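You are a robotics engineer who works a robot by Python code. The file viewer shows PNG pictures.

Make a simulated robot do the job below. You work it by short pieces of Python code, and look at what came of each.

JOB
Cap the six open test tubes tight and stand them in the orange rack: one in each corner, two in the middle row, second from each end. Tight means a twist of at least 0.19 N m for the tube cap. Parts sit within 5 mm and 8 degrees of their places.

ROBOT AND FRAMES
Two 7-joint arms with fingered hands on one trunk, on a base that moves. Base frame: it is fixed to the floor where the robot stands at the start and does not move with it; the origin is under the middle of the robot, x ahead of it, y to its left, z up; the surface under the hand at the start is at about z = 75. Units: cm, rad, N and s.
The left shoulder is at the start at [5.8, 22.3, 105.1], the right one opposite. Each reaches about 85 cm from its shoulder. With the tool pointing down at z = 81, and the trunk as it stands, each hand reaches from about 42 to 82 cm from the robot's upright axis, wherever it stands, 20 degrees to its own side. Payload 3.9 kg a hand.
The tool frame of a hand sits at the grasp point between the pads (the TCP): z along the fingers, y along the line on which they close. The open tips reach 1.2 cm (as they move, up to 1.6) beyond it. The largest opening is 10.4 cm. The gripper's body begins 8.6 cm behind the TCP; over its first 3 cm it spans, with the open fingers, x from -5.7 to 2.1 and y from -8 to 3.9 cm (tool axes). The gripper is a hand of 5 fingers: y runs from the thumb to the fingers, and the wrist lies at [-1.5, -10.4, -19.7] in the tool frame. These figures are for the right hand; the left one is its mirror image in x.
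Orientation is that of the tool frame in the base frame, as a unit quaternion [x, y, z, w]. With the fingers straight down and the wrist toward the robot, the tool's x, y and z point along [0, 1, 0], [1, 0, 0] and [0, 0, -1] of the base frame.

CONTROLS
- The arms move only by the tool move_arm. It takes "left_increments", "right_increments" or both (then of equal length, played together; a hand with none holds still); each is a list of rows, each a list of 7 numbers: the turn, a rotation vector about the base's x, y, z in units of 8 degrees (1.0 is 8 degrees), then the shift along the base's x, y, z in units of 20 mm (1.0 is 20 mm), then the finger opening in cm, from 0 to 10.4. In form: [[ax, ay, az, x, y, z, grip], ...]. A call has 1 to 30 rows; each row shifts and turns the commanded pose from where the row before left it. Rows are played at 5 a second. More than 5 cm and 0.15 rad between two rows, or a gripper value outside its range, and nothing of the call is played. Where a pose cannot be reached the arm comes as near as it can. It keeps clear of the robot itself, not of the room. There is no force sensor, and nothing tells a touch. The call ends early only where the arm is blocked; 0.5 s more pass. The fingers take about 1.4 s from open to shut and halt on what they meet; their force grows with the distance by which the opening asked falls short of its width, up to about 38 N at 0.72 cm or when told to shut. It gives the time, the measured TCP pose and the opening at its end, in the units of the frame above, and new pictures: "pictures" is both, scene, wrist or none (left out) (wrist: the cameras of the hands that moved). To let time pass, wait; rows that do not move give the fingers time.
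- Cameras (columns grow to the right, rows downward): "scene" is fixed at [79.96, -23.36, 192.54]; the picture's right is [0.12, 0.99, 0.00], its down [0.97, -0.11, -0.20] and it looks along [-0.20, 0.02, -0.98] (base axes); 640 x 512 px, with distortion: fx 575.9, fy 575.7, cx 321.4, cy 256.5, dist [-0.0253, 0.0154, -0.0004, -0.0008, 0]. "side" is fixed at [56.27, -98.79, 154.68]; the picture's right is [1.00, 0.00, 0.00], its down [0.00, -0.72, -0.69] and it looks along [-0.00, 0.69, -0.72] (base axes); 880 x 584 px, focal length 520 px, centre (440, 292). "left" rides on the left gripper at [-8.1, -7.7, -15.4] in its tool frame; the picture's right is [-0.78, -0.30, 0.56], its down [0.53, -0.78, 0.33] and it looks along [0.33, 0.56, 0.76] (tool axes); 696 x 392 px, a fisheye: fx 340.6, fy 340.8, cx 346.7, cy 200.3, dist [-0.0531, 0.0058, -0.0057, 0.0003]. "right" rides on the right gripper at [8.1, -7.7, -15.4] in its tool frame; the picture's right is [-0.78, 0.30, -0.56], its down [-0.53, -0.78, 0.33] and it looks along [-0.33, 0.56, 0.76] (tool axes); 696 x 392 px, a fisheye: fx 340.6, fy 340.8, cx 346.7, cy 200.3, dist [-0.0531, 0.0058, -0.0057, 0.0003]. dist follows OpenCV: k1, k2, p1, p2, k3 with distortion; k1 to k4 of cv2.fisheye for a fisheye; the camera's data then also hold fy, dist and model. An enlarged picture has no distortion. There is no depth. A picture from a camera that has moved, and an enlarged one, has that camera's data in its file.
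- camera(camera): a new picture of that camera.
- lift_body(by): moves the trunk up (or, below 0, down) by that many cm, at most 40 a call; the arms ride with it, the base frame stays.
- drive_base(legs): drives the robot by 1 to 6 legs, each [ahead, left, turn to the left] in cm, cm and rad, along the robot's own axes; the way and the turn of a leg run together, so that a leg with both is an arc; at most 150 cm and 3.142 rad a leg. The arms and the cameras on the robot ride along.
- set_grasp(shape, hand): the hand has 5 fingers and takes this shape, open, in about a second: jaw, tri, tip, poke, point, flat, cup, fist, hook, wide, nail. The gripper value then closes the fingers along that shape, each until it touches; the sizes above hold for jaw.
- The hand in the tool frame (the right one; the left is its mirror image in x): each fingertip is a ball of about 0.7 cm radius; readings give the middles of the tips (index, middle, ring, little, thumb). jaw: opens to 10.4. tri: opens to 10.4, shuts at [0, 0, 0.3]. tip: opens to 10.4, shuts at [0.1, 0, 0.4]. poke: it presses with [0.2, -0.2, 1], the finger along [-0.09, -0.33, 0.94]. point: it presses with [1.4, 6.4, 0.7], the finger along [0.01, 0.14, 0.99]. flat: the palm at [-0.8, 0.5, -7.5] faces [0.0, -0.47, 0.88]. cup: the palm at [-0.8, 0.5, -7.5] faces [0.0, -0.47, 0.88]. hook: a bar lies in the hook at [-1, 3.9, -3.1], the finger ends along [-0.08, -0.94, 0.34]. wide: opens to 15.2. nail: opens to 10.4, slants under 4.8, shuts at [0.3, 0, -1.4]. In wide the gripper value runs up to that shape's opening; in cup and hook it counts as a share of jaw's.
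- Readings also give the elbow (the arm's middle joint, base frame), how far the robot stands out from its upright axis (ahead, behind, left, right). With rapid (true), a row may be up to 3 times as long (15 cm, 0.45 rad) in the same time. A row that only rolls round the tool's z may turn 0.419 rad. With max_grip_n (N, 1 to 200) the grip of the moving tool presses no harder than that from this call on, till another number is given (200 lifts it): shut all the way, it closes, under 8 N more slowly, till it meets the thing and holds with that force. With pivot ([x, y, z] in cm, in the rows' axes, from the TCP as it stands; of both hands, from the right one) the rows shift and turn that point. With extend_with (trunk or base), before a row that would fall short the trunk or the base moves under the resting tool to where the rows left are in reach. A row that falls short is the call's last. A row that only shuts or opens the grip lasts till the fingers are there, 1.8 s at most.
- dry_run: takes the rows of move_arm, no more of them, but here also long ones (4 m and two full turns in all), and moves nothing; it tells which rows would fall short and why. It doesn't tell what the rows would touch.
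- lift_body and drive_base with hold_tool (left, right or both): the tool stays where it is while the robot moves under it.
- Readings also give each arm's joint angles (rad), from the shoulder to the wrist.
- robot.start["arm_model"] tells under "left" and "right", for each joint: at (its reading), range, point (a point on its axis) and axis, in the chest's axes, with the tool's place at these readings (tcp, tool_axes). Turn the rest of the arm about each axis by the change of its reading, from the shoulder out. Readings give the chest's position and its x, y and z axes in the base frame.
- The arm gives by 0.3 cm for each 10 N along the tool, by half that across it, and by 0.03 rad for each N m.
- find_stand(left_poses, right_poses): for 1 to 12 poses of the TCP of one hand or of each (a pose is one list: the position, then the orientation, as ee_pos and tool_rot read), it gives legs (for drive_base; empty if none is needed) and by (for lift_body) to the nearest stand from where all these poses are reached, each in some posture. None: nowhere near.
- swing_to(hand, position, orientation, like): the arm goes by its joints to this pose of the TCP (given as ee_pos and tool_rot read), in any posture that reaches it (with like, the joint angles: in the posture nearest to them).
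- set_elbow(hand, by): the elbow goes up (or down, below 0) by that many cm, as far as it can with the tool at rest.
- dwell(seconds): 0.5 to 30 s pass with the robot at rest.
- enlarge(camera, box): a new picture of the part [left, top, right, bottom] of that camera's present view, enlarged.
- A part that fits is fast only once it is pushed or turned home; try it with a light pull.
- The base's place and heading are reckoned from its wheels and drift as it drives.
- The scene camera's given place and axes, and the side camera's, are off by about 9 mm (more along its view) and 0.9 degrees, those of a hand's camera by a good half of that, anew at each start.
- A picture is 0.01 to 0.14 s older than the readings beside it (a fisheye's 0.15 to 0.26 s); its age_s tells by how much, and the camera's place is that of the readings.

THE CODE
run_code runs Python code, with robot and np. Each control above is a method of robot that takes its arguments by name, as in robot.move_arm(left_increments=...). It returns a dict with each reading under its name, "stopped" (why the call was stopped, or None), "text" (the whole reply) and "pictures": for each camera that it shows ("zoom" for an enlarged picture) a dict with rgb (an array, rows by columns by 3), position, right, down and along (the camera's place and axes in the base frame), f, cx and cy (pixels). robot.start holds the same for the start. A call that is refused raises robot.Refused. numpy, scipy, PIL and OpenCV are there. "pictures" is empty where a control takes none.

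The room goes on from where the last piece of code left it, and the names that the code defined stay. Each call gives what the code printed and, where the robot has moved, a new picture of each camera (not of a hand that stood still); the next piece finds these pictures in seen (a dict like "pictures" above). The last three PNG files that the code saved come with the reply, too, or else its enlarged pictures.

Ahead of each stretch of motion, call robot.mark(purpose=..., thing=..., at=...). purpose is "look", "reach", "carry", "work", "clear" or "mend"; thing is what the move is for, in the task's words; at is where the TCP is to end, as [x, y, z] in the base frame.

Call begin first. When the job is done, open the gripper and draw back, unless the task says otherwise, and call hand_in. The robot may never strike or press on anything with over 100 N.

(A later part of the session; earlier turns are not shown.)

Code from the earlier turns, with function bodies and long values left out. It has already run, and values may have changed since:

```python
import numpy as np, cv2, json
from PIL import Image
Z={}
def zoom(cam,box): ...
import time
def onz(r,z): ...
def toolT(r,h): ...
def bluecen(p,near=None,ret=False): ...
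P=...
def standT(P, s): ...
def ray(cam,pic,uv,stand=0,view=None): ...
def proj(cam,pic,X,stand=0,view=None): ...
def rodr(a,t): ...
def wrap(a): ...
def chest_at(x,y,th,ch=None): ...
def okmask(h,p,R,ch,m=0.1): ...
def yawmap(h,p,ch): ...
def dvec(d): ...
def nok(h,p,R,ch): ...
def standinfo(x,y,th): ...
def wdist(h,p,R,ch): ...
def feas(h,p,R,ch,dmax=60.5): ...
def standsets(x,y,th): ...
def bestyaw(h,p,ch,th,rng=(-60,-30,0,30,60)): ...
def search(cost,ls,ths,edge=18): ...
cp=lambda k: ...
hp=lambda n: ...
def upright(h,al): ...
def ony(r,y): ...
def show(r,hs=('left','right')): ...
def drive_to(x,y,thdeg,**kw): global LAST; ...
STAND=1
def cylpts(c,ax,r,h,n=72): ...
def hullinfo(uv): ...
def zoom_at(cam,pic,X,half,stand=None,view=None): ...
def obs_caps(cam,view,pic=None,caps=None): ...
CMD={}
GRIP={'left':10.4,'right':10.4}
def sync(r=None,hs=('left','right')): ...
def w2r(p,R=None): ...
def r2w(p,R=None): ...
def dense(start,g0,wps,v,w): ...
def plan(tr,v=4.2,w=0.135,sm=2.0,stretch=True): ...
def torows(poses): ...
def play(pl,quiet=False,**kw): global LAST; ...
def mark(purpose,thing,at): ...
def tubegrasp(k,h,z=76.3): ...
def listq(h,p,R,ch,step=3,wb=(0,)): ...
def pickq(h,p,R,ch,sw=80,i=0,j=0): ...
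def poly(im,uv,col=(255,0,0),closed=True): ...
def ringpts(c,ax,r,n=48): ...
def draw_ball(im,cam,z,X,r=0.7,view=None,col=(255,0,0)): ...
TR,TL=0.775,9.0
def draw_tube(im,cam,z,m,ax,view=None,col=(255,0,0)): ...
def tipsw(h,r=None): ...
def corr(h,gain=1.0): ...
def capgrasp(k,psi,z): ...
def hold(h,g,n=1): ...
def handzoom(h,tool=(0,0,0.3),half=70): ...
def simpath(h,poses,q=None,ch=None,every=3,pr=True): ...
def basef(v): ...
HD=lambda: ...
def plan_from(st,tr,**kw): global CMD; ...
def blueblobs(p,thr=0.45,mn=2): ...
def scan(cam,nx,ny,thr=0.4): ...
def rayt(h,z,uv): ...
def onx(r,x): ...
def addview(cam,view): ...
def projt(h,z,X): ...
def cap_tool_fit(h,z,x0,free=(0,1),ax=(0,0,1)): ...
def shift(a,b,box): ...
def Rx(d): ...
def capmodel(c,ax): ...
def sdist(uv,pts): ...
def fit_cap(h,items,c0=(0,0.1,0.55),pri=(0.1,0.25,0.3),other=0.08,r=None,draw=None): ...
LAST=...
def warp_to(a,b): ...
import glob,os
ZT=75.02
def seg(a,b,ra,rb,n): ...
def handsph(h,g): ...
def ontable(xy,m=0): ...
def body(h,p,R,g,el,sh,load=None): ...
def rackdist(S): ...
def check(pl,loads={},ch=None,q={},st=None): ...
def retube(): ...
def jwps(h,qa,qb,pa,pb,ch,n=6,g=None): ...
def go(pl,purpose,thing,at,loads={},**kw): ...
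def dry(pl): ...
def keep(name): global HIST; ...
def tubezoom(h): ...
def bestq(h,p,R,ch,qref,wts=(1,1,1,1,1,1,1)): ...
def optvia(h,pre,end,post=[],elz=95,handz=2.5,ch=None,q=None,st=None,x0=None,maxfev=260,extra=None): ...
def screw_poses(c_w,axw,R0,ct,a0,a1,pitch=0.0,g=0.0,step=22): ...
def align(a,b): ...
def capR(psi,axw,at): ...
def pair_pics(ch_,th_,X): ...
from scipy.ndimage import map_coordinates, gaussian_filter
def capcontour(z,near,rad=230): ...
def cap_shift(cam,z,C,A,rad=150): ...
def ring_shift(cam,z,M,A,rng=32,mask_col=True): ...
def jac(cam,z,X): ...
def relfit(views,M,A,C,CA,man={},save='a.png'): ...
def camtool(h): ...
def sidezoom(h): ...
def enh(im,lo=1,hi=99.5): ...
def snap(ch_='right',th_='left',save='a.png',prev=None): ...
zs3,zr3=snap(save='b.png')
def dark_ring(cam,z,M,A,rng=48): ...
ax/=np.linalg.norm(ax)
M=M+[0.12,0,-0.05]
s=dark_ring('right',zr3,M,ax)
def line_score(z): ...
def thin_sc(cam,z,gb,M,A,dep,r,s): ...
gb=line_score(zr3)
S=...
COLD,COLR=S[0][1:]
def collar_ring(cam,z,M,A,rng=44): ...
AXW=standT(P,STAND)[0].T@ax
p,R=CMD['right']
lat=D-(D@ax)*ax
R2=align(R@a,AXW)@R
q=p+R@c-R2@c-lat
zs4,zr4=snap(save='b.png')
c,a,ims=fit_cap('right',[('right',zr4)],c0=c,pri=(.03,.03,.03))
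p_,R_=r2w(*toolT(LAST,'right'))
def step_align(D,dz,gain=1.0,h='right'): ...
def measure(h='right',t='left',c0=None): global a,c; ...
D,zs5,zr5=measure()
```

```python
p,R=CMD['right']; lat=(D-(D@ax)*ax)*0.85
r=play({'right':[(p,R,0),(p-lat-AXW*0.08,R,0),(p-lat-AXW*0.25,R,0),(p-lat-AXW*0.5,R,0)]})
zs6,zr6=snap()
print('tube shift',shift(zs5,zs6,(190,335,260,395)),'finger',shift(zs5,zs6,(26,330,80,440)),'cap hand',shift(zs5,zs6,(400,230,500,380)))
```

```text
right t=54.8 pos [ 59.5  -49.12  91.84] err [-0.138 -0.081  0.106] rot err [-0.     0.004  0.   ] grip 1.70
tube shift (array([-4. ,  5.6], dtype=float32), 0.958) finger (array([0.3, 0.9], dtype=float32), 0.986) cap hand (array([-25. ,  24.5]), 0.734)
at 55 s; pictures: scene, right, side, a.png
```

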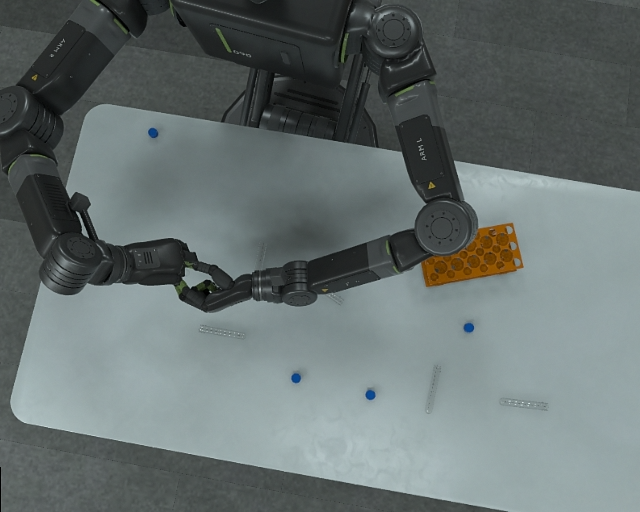

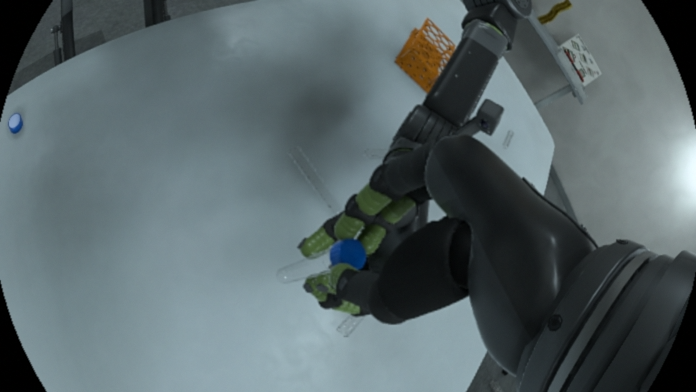

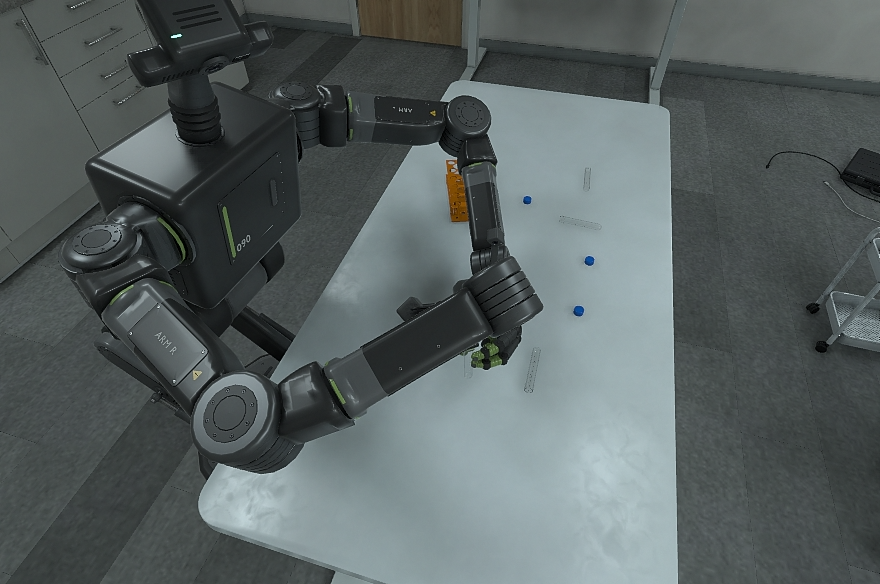

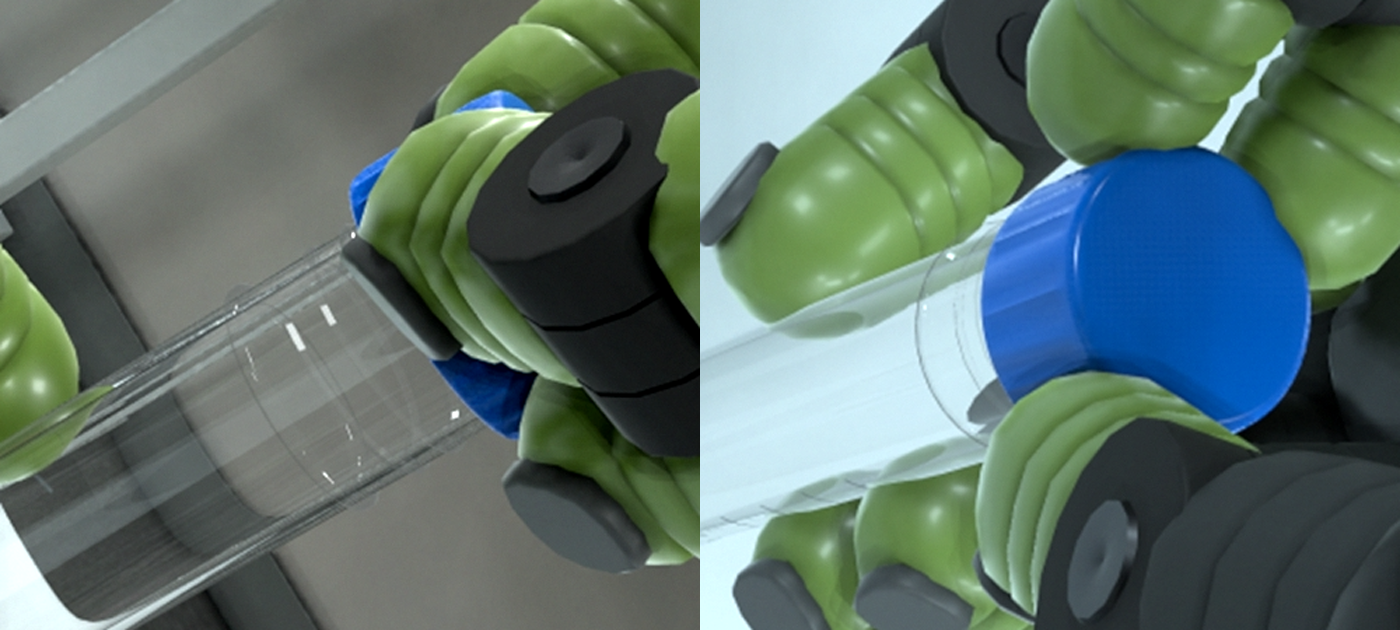

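```python
c,a,ims=fit_cap('right',[('right',zr6)],c0=c,pri=(.05,.05,.05))
p_,R_=r2w(*toolT(LAST,'right')); s1=collar_ring('right',zr6,M,ax)
# mouth in the left picture: the last fit plus the tube's template shift
m5=proj('left',zs5,M,STAND)[0]+[22.2,-10.8]; m6=m5+[-4,5.6]
D=relfit([('right',zr6),('left',zs6)],M,ax,p_+R_@c,R_@a,man={('right','ring'):s1+[1.5,1],('left','ring'):m6-proj('left',zs6,M,STAND)[0]})
im=enh(zr6['rgb'])
for q in proj('right',zr6,ringpts(M-ax*COLD,ax,COLR,40),STAND)+s1: cv2.circle(im,tuple(np.round(q).astype(int)),1,(255,0,0),-1)
Image.fromarray(cv2.resize(im[220:520,130:430],None,fx=2,fy=2,interpolation=cv2.INTER_CUBIC)).save('b.png')
```

```text
cap centre [-0.034  0.085  0.5  ] +- [0.016 0.021 0.037] tilt deg (x,y) [-0.6 -0.6] +- [1.7 2.1] shifts [ 0. -0.] cost 2.4
right cap shift [15.2 17.8] ring shift [-1.  26.5]
left cap shift [  5.9 -16.9] ring shift [-0.5 -8.1]
correction [0.062 0.115 0.121] resid px [0.6 0.7 0.3 0.8] | rim - mouth [ 0.04  -0.058  0.018] gap 0.02 lateral [ 0.04  -0.058  0.001]
at 55 s; pictures: a.png, b.png
```

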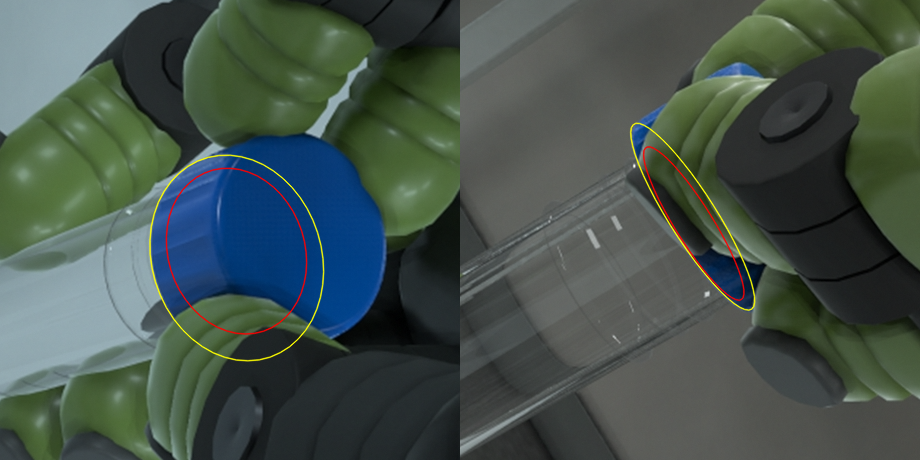

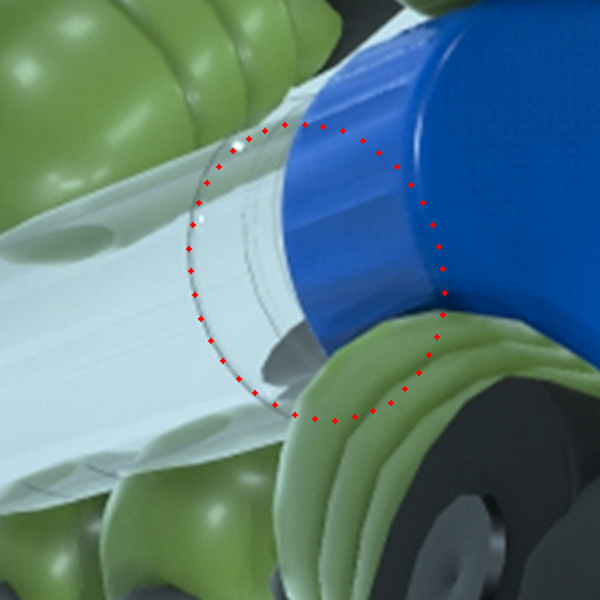

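```python
CT=np.array([-0.01,0.11,0.55])
def turn_poses(h,deg,dz=0.0,dl=(0,0,0),g=None,step=8.2,ease=2):
    p,R=CMD[h]; cw=p+R@CT; n=int(np.ceil(abs(deg)/step))+ease; g=GRIP[h] if g is None else g
    v=np.minimum(np.minimum(np.arange(1,n+1),np.arange(n,0,-1))/(ease+1),1); s=np.r_[0,np.cumsum(v)/v.sum()]; out=[]
    for i,t in enumerate(s):
        Rn=rodr(AXW,np.radians(deg*t))@R; out.append((cw+AXW*dz*t+np.array(dl)*min(1,3*t)-Rn@CT,Rn,GRIP[h] if i==0 else g))
    return out
mark('work','cap',CMD['right'][0])
r=play({'right':turn_poses('right',-70,-0.1,(-0.04,0.05,0))})
zs7,zr7=snap()
print('tube shift',shift(zs6,zs7,(186,340,256,400)),'finger',shift(zs6,zs7,(26,330,80,440)))
```

```text
right t=57.4 pos [ 59.48 -48.94  91.7 ] err [-0.02  -0.02   0.068] rot err [-0.    -0.006 -0.001] grip 1.40
tube shift (array([-19.7, -20.5], dtype=float32), 0.147) finger (array([-0.8, -4.4], dtype=float32), 0.948)
at 57 s; pictures: scene, right, side, a.png
```

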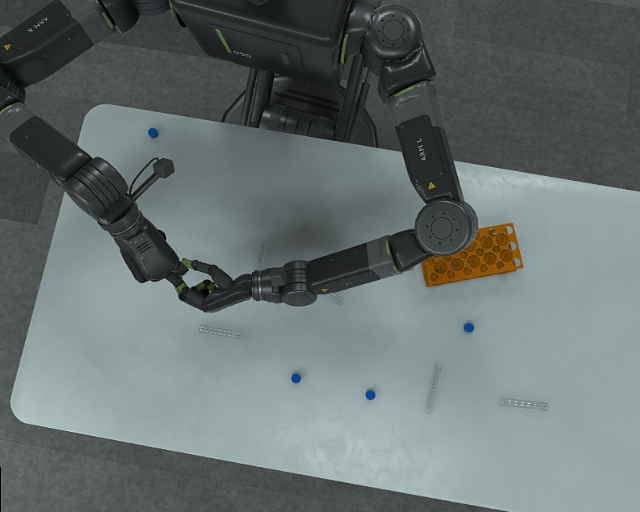

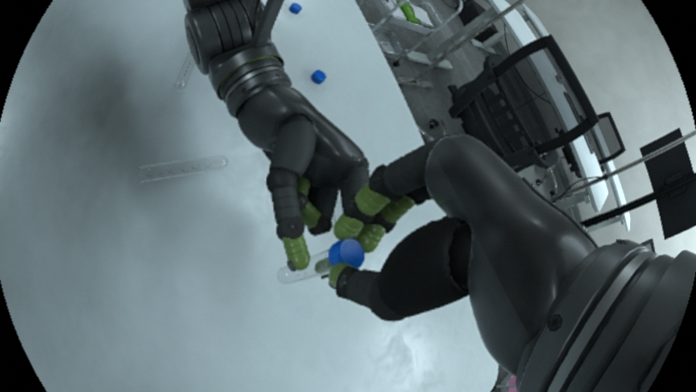

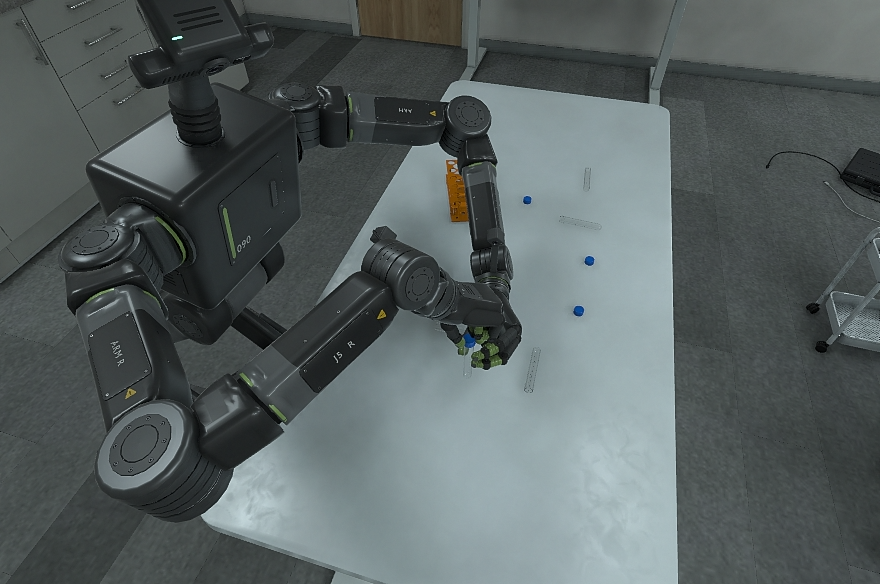

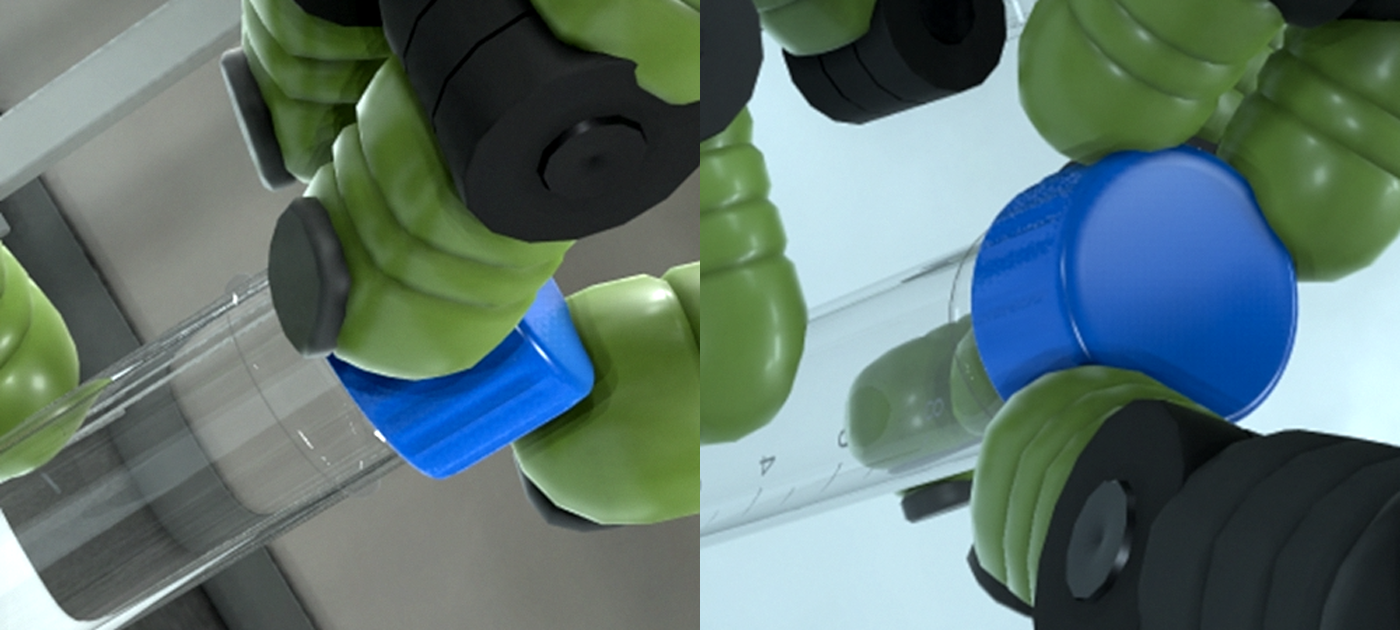

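```python
c,a,ims=fit_cap('right',[('right',zr7)]); print(LAST['right_fingertips'])
pl={'right':turn_poses('right',-110,-0.35)}
r=go(pl,'work','cap',pl['right'][-1][0]); show(r)
zs8,zr8=snap()
print('finger',shift(zs6,zs8,(26,330,80,440)))
```

```text
cap centre [-0.033  0.168  0.698] +- [0.017 0.018 0.033] tilt deg (x,y) [ 1.5 -0.3] +- [1.2 1.8] shifts [ 0. -0.] cost 4.4
[[0.9, 1.57, 0.37], [-0.72, 1.52, 0.45], [-2.49, -0.47, -6.38], [-3.61, -0.67, -6.92], [0.04, -1.23, 0.34]]
rows 16 | every row is in reach
right t=61.0 pos [ 59.61 -48.78  91.45] err [ 0.006 -0.002  0.166] rot err [-0.006  0.002  0.004] grip 1.40
t 61.0 stopped None base [14.01, -24.14, -0.391]
left [60.21, -48.34, 87.02] [0.642, 0.296, -0.642, 0.297] grip 0.84 q [1.562, 0.63, -1.941, 1.621, 1.011, 0.494, 1.901] el [59.7, 0.12, 99.26] 
   tips [[-0.88, 1.09, 0.49], [0.83, 1.17, 0.37], [2.47, -0.34, -6.55], [3.74, -0.55, -7.06], [0.05, -1.45, 0.32]]
right [59.61, -48.78, 91.45] [0.998, 0.069, 0.002, -0.001] grip 1.4 q [2.114, 0.162, -1.824, 1.606, 1.497, -1.857, 2.381] el [37.87, -62.34, 116.59] 
   tips [[0.9, 1.57, 0.37], [-0.72, 1.52, 0.45], [-2.49, -0.47, -6.38], [-3.61, -0.67, -6.92], [0.04, -1.23, 0.34]]
finger (array([-0. , -2.9], dtype=float32), 0.966)
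at 61 s; pictures: scene, right, side, a.png
```

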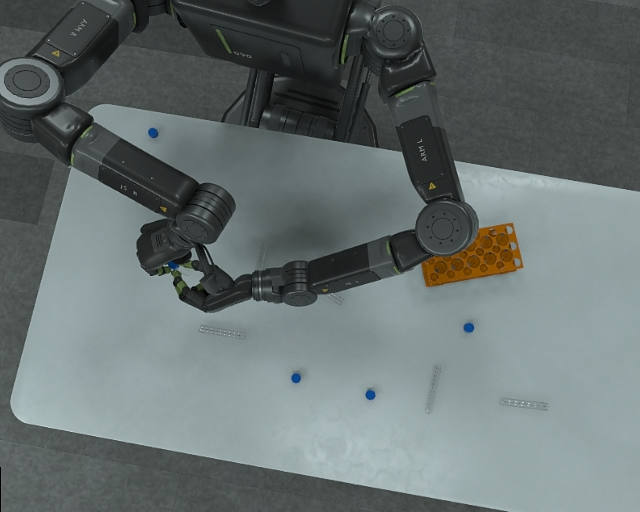

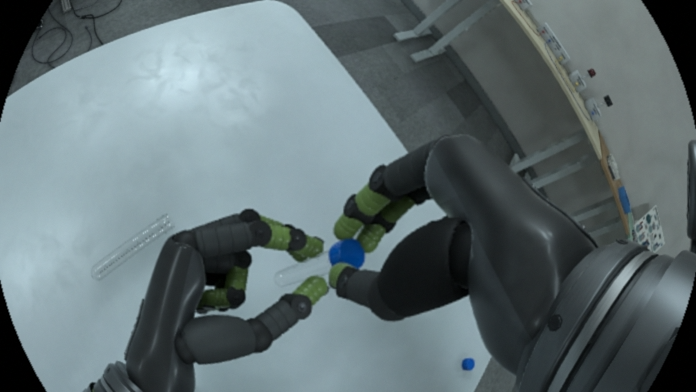

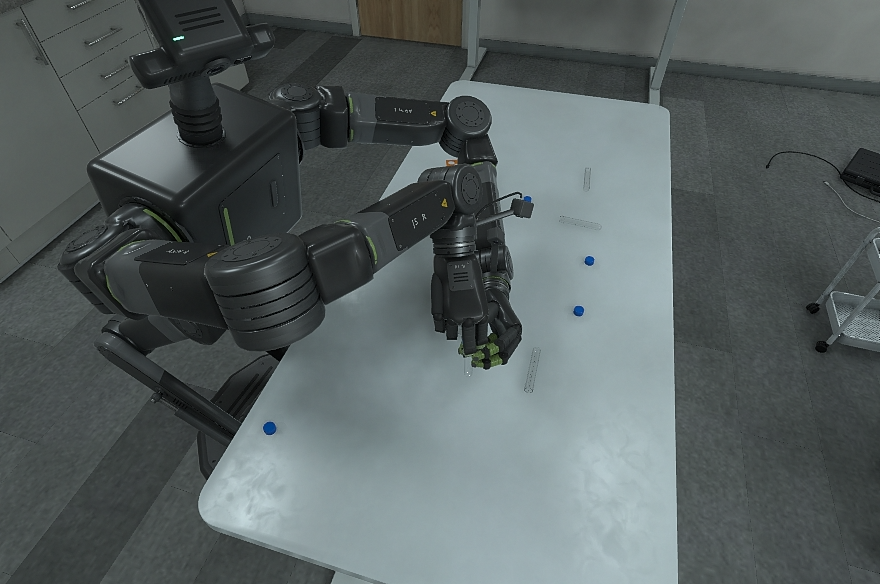

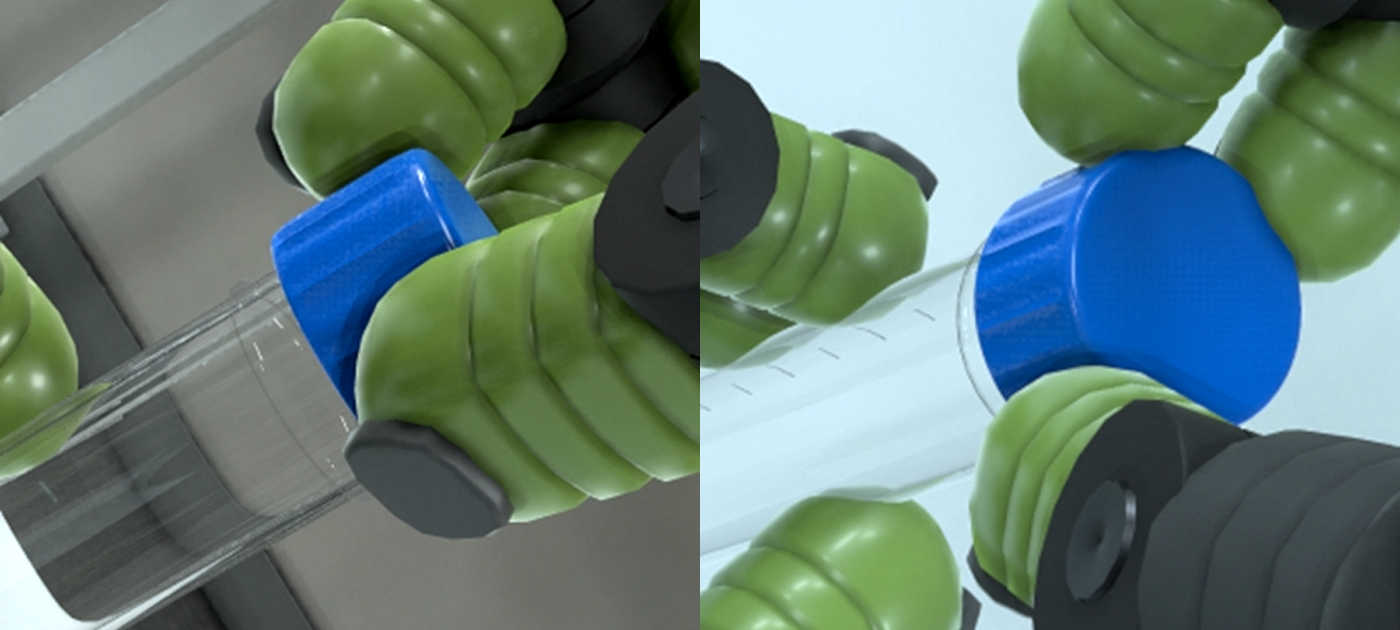

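```python
def yawrel(h): 
    y=CMD[h][1][:,1]; return (np.degrees(np.arctan2(y[1],y[0]))-HD()+180)%360-180
def back_poses(h,deg,dz,gopen=3.6,step=15,dl=(0,0,0)):
    """open, roll back about the tool z on the spot, sinking at the start"""
    p,R=CMD[h]; cw=p+R@CT; out=[(p,R,GRIP[h]),(p,R,gopen)]
    n=int(np.ceil(abs(deg)/step))+2; v=np.minimum(np.minimum(np.arange(1,n+1),np.arange(n,0,-1))/3,1); s=np.cumsum(v)/v.sum()
    for t in s: out.append((p,rodr(-R[:,2],np.radians(deg*t))@R,gopen))
    Rn=rodr(AXW,np.radians(deg))@R; out.append((cw+AXW*dz+np.array(dl)-Rn@CT,Rn,gopen-0.6)); return out
def grip(h,n,g=0.0,rows=1,quiet=False):
    p,R=CMD[h]; return play({h:[(p,R,GRIP[h])]+[(p,R,g)]*rows},max_grip_n=n,quiet=quiet)
c,a,ims=fit_cap('right',[('right',zr8)]); print('yaw',yawrel('right'))
pl={'right':back_poses('right',190,-0.15)}; _=check(pl)
r=go(pl,'work','cap',pl['right'][-1][0])
zs9,zr9=snap(save='b.png'); c,a,ims=fit_cap('right',[('right',zr9)],pri=(.3,.3,.3))
r=grip('left',14)
zs10=sidezoom('left'); print('finger',shift(zs9,zs10,(26,330,80,440)),LAST['left_fingertips'])
Image.fromarray(np.hstack([enh(zs9['rgb'][200:600,:450]),enh(zs10['rgb'][200:600,:450])])).save('a.png')
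```

```text
cap centre [-0.078  0.169  0.714] +- [0.015 0.016 0.03 ] tilt deg (x,y) [-0.4  1.3] +- [0.7 0.9] shifts [ 0. -0.] cost 6.0
yaw -59.92510649947408
right: arm-table 24.9 hand-table 14.9 rack 42.5(row 5) joint margin 0.16(j6) maxdq 0.43 ikerr 0.000 end q [ 1.8   0.39 -1.47  1.21  2.2  -1.59 -1.41] elbow [ 36. -69. 107.]
left-right clearance [1.5 1.8 1.7 1.6 1.4 1.3 1.2 1.4 1.3 1.3 1.4 1.8 2.2 2.2 2.1 1.9 1.9 1.8]
rows 17 | every row is in reach
right t=66.0 pos [ 59.68 -49.11  91.22] err [ 0.055 -0.123  0.086] rot err [0.    0.002 0.001] grip 3.20
cap centre [0.04  0.044 0.249] +- [0.02 0.02 0.04] tilt deg (x,y) [-2.1  2.2] +- [0.9 0.9] shifts [-0. -0.] cost 7.6
left t=67.2 pos [ 60.14 -48.62  87.  ] err [-0.04  -0.039  0.   ] rot err [-0.005 -0.002 -0.002] grip 0.67
finger (array([ 5.7, -0.6], dtype=float32), 0.959) [[-0.99, 1.0, 0.41], [0.89, 1.13, 0.43], [2.47, -0.34, -6.55], [3.74, -0.55, -7.06], [0.0, -1.48, 0.31]]
at 67 s; pictures: scene, right, side, b.png, a.png
```

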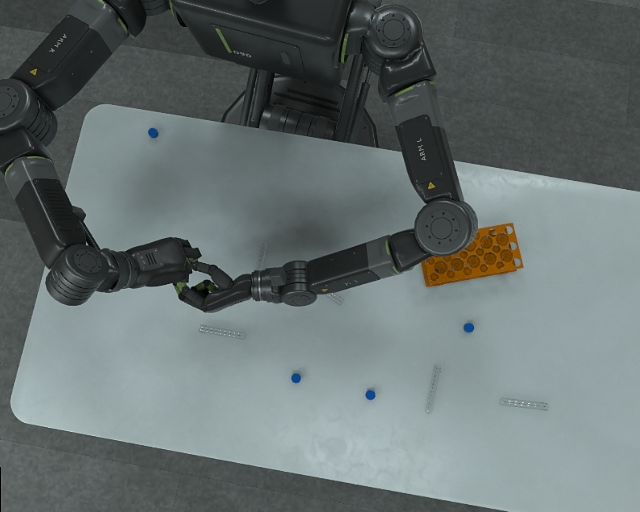

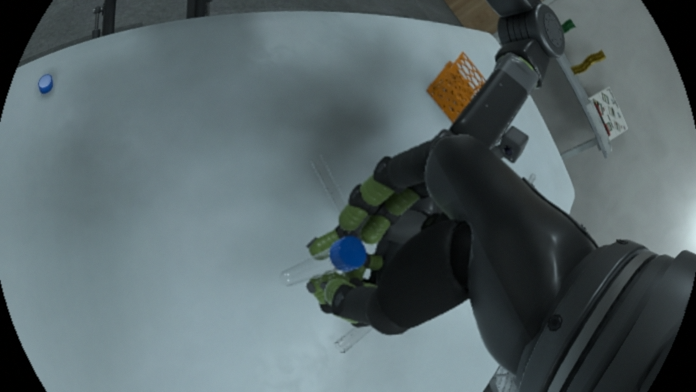

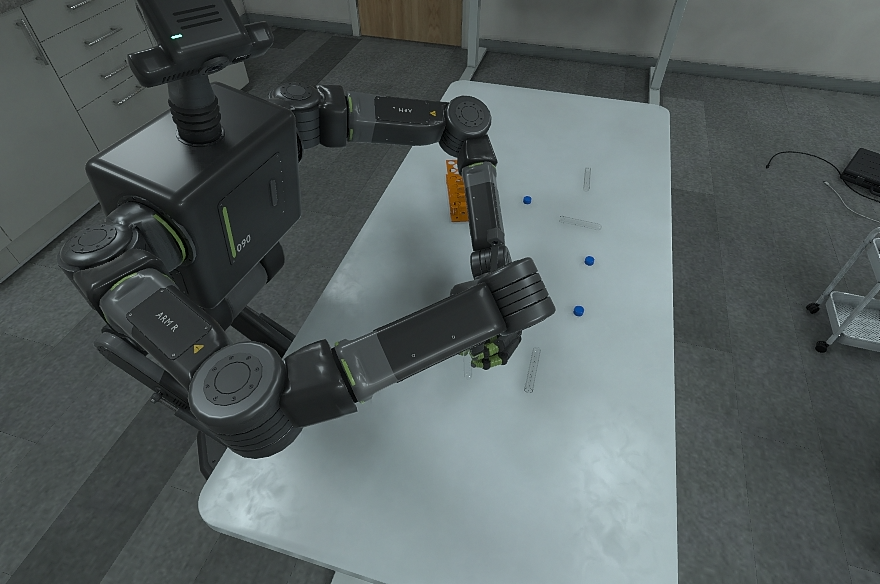

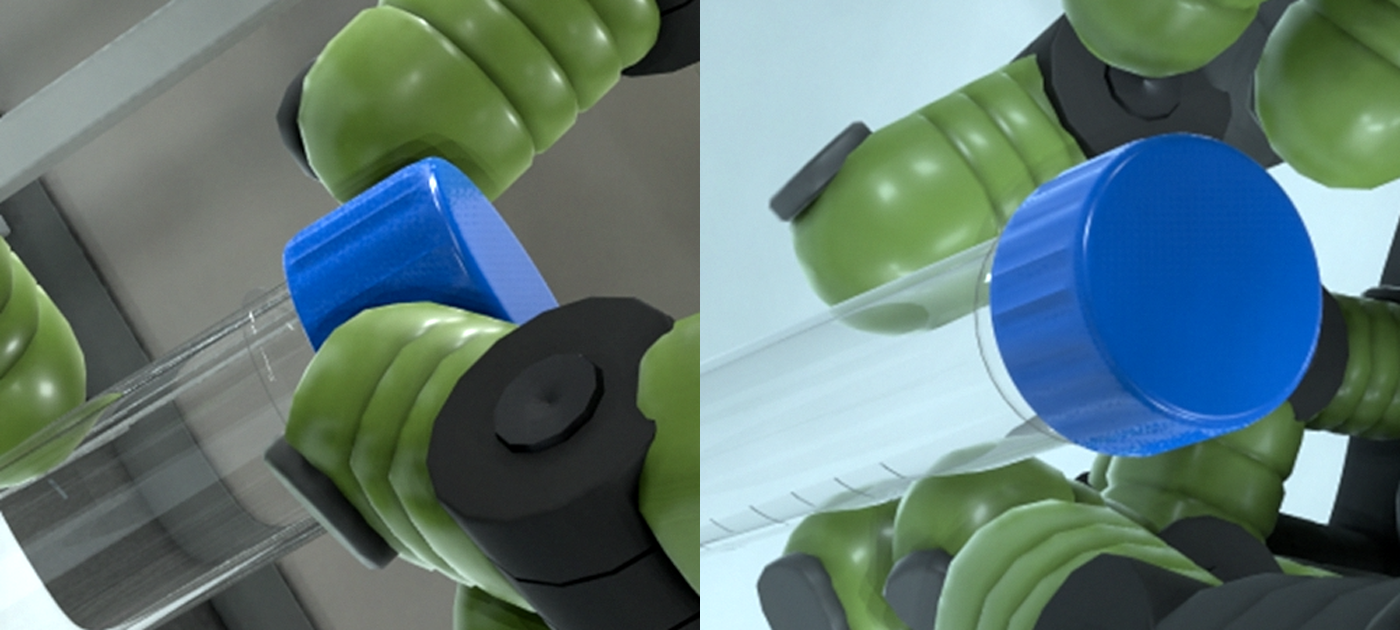

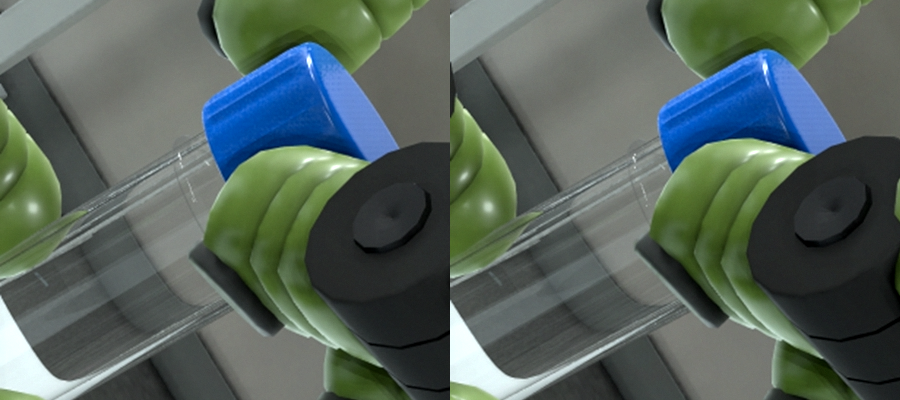

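```python
CT=np.array([-0.02,0.12,0.3])
zr10=zoom('right',[290,205,394,309]); c,a,ims=fit_cap('right',[('right',zr10)],c0=(0,0.1,0.3),pri=(.3,.3,.1))
p,R=CMD['right']; q=p+R@np.r_[(c-CT)[:2],0]*0.8
r=play({'right':[(p,R,GRIP['right']),(q,R,2.3),(q,R,0),(q,R,0)]},max_grip_n=6)
zs11,zr11=snap(save='b.png')
pl={'right':turn_poses('right',-200,-0.15)}
r=go(pl,'work','cap',pl['right'][-1][0]); show(r)
zs12,zr12=snap()
print('finger',shift(zs11,zs12,(26,330,80,440)),'ribs',shift(zr11,zr12,(290,290,340,390)))
```

```text
cap centre [0.135 0.055 0.235] +- [0.019 0.019 0.038] tilt deg (x,y) [-1.8  2.2] +- [1.  0.9] shifts [-0. -0.] cost 10.0
right t=69.3 pos [ 59.47 -49.13  91.27] err [-0.052 -0.055  0.138] rot err [ 0.     0.002 -0.001] grip 1.45
rows 27 | every row is in reach
right t=75.4 pos [ 59.45 -48.92  90.93] err [-0.087 -0.08  -0.052] rot err [-0.002  0.005 -0.003] grip 0.00
t 75.4 stopped None base [14.01, -24.14, -0.391]
left [60.09, -48.59, 86.98] [-0.642, -0.296, 0.642, -0.297] grip 0.0 q [1.545, 0.623, -1.936, 1.607, 1.002, 0.497, 1.904] el [59.74, -0.18, 99.63] 
   tips [[-0.81, 0.01, 0.34], [0.89, 0.25, 0.28], [2.54, -0.47, -6.32], [3.62, -0.63, -6.87], [0.07, -0.42, 0.21]]
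right [59.45, -48.92, 90.93] [1.0, -0.022, 0.001, -0.004] grip 0.0 q [2.131, 0.106, -1.899, 1.52, 1.614, -1.847, 2.51] el [38.14, -60.51, 117.47] 
   tips [[0.93, 0.34, 0.46], [-0.89, 0.33, 0.4], [-2.48, -0.64, -6.28], [-3.63, -0.81, -6.78], [-0.07, -0.46, 0.19]]
finger (array([ 2., 25.]), 0.76) ribs (array([25, 25]), 0.151)
at 76 s; pictures: scene, right, left, side, b.png, a.png
```

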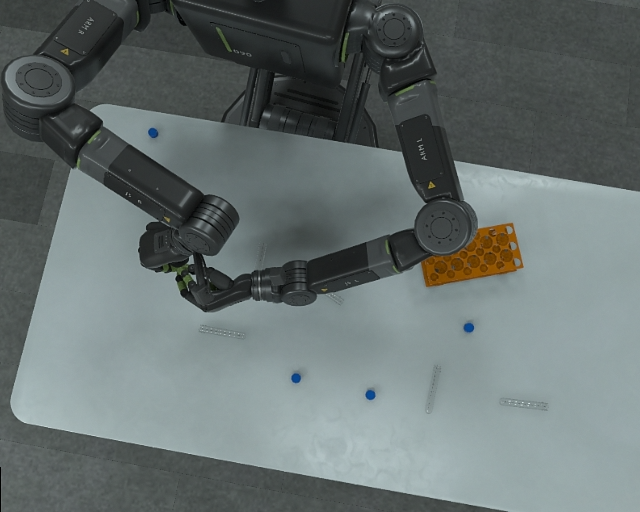

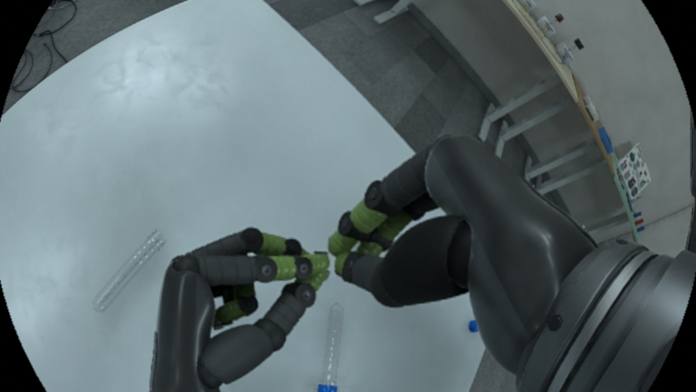

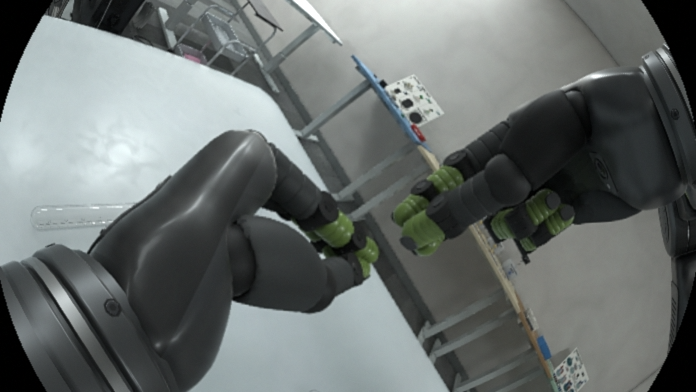

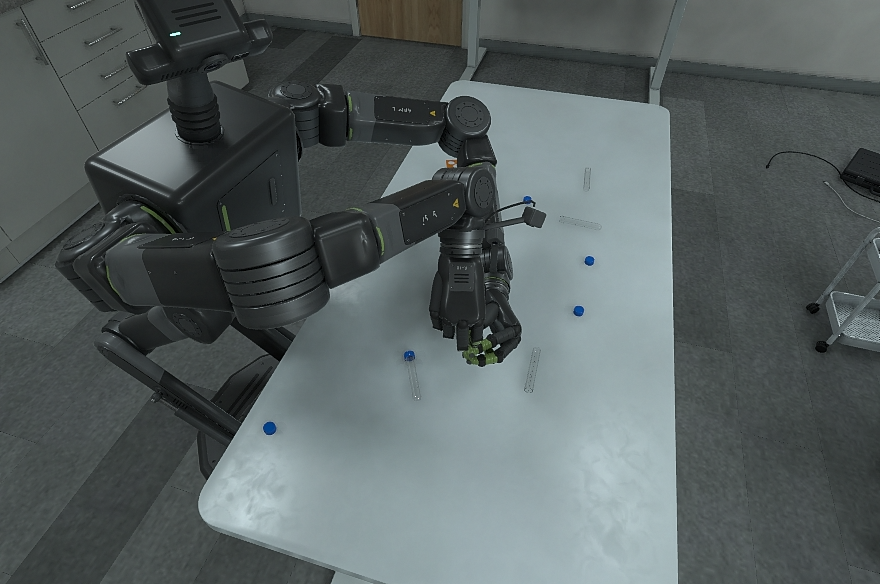

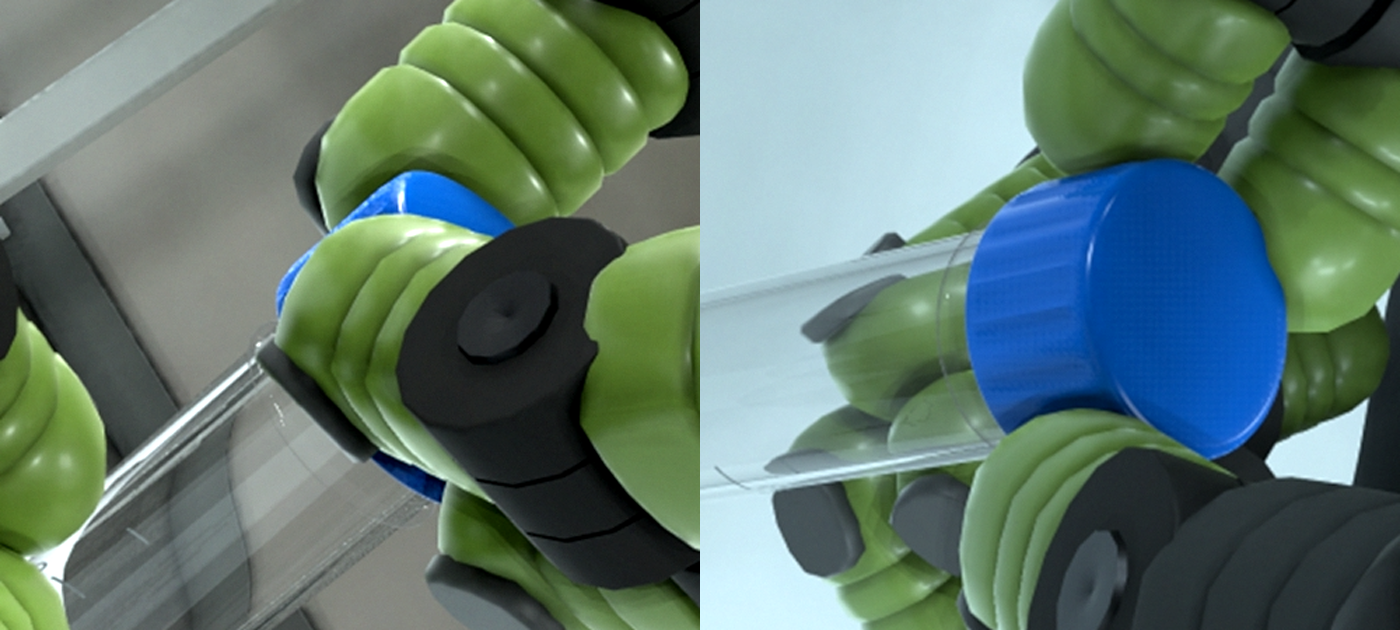

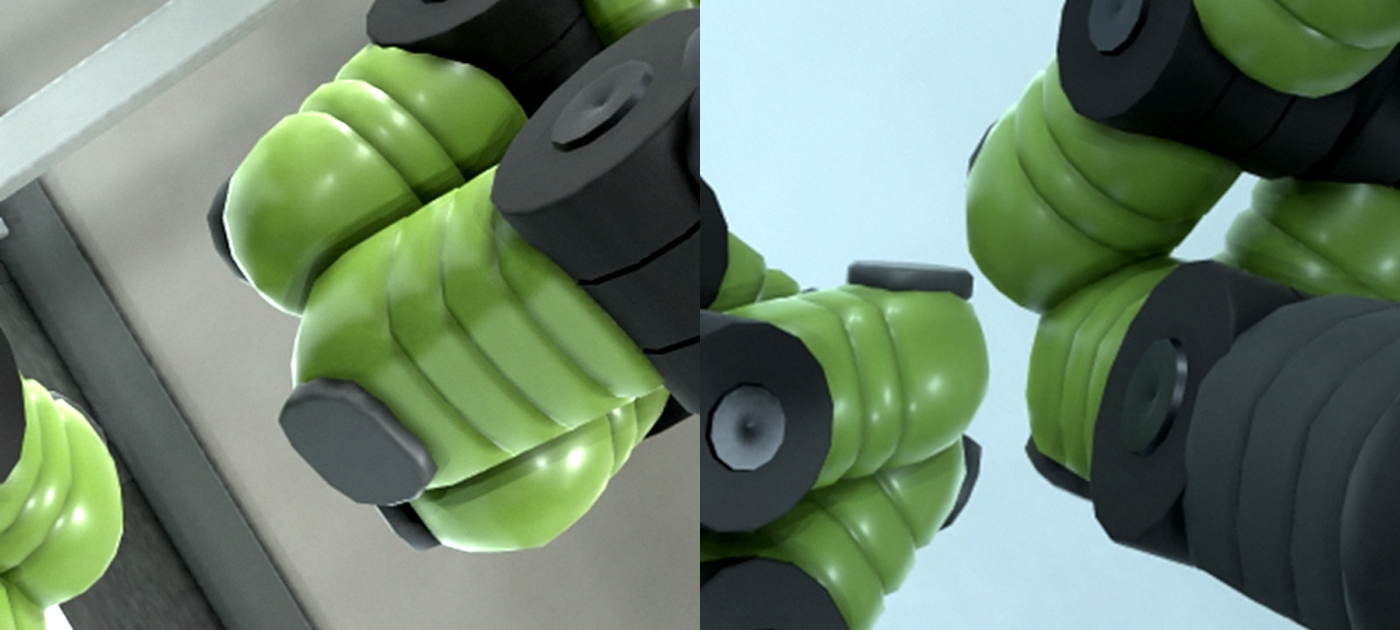

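```python
zs=zoom('side',[362,340,470,412]); Z['tD_side3']=zs
zr=zoom('right',[280,292,380,392])
Image.fromarray(np.hstack([enh(zs['rgb'][:,220:660]),enh(zr['rgb'][60:644,150:550])])).save('a.png')
print(scan('side',2,2),scan('right',3,2) is None)
```

```text
4 side (0, 1) [807. 132.] 310 table [ 50. -40.  76.] floor [44. 15.  0.] [ 15  62 123]
4 right (0, 0) [693. 157.] 55 table [ 136. -296.   76.] floor [ 296. -907.    0.] [ 62  91 114]
5 right (0, 1) [661. 217.] 308 table [ 49. -41.  76.] floor [  4. -41.   0.] [ 35  85 160]
6 right (1, 1) [291. 598.] 2000 table [ 49. -41.  76.] floor [  4. -41.   0.] [ 27  76 146]
7 right (2, 0) [ 73. 263.] 2179 table [  89. -292.   76.] floor [ 140. -892.    0.] [ 68  99 121]
8 right (2, 0) [ 21. 172.] 13 table [ 131. -326.   76.] floor [  282. -1010.     0.] [107 149 181]
9 right (2, 0) [ 43. 197.] 98 table [ 120. -336.   76.] floor [  243. -1044.     0.] [104 143 170]
10 right (2, 0) [ 35. 200.] 13 table [ 118. -311.   76.] floor [ 237. -957.    0.] [101 141 169]
11 right (2, 0) [ 56. 225.] 30 table [ 106. -317.   76.] floor [ 197. -979.    0.] [ 97 135 162]
12 right (2, 0) [ 62. 226.] 7 table [ 105. -331.   76.] floor [  194. -1025.     0.] [ 9 28 42]
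13 right (2, 0) [ 66. 229.] 11 table [ 104. -336.   76.] floor [  188. -1042.     0.] [ 84 120 145]
14 right (2, 0) [ 56. 233.] 12 table [ 103. -303.   76.] floor [ 186. -931.    0.] [ 98 137 164]
15 right (2, 0) [ 75. 254.] 53 table [  92. -312.   76.] floor [ 149. -960.    0.] [46 65 80]
16 right (2, 0) [ 91. 268.] 7 table [  83. -327.   76.] floor [  119. -1011.     0.] [47 70 86]
17 right (2, 0) [140. 336.] 78 table [  43. -325.   76.] floor [  -18. -1006.     0.] [ 83 113 138]
18 right (2, 0) [146. 342.] 8 table [  38. -330.   76.] floor [  -35. -1022.     1.] [42 61 74]
19 right (2, 0) [214. 425.] 11 table [ -36. -359.   76.] floor [ -288. -1121.     0.] [31 47 79]
20 right (2, 0) [274. 516.] 11 table [-113. -336.   76.] floor [ -549. -1044.     0.] [26 42 71]
21 right (2, 0) [331. 620.] 539 table [-168. -267.   76.] floor [-735. -810.    0.] [31 63 93]
22 right (2, 0) [383. 671.] 23 table [-312. -320.   76.] floor [-1224.  -989.     0.] [18 31 50]
23 right (2, 0) [363. 678.] 15 table [-196. -234.   76.] floor [-830. -695.    0.] [30 46 68]
24 right (2, 0) [398. 681.] 7 table [-396. -364.   76.] floor [-1507. -1136.     0.] [22 38 57]
25 right (2, 0) [386. 688.] 7 table [-281. -280.   76.] floor [-1117.  -852.     0.] [23 39 57]
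26 right (2, 1) [404.   0.] 8 table [-390. -359.   76.] floor [-1487. -1122.     0.] [25 44 72]
27 right (2, 1) [393.   6.] 10 table [-284. -283.   76.] floor [-1128.  -861.     0.] [29 48 69]
28 right (2, 1) [407.  34.] 90 table [-290. -257.   76.] floor [-1148.  -774.     0.] [25 48 89]
29 right (2, 1) [418.  54.] 102 table [-300. -243.   76.] floor [-1181.  -726.     0.] [26 48 88]
30 right (2, 1) [  2. 218.] 67 table [ 49. -41.  76.] floor [  1. -42.   0.] [ 52  90 151]
[('side', 310, (array([ 55.794, -97.791, 153.926]), array([-0.064,  0.59 , -0.805])), array([[[ 98, 111, 113],
        [ 98, 111, 113],
        [ 98, 111, 112],
        ...,
        [ 87,  98,  99],
        [ 86,  97,  98],
        [ 83,  94,  95]],

       [[ 98, 111, 113],
        [ 99, 111, 113],
        [ 98, 110, 112],
        ...,
        [ 87,  98,  99],
        [ 87,  97,  99],
        [ 85,  95,  96]],

       [[ 98, 110, 112],
        [ 98, 110, 113],
        [ 98, 110, 112],
        ...,
        [ 87,  98,  99],
        [ 86,  97,  98],
        [ 86,  96,  98]],

       ...,

       [[119, 133, 136],
        [118, 133, 136],
        [119, 133, 137],
        ...,
        [129, 145, 148],
        [129, 145, 149],
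        [130, 147, 150]],

       [[118, 132, 136],
        [118, 132, 135],
        [120, 134, 138],
        ...,
        [129, 145, 149],
        [129, 145, 149],
        [130, 147, 150]],

       [[117, 132, 135],
        [118, 133, 136],
        [119, 133, 136],
        ...,
        [127, 144, 148],
        [129, 146, 150],
        [129, 146, 149]]], shape=(100, 100, 3), dtype=uint8))] False
at 81 s; pictures: a.png
```

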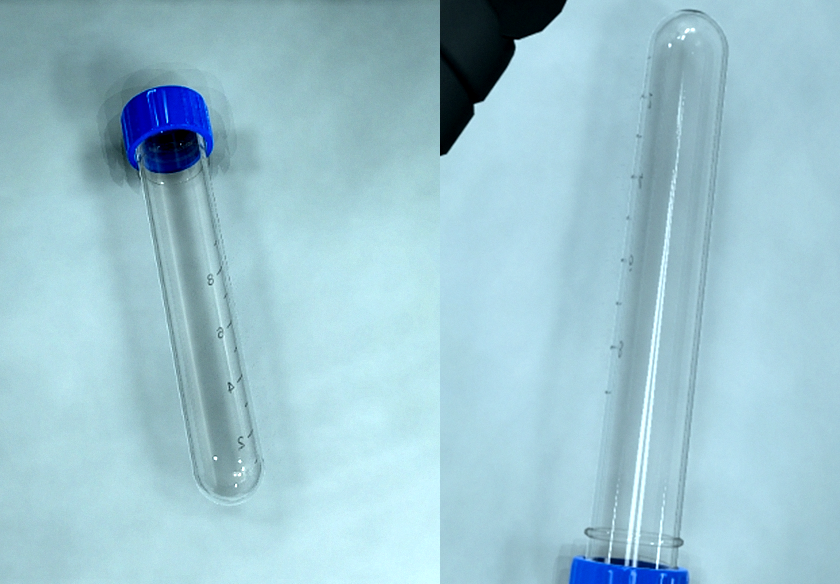

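```python
out=[]
for i in range(3):
    zs=zoom('side',[362,340,470,412]); u=bluecen(zs,(390,130)); out.append(zs); print(u,onz(ray('side',zs,u),ZT+0.98)); time.sleep(0.5)
print(bluecen(Z['tD_side3'],(390,130)))
zr=zoom('right',[275,292,375,392])
Image.fromarray(np.hstack([enh(zs['rgb'][:,220:660]),enh(zr['rgb'][60:644,150:550])])).save('a.png')
```

```text
[385.788 126.602] [ 49.642 -40.794  76.   ]
[385.788 126.602] [ 49.642 -40.794  76.   ]
[385.801 126.593] [ 49.642 -40.793  76.   ]
[385.798 126.595]
at 85 s; pictures: a.png
```

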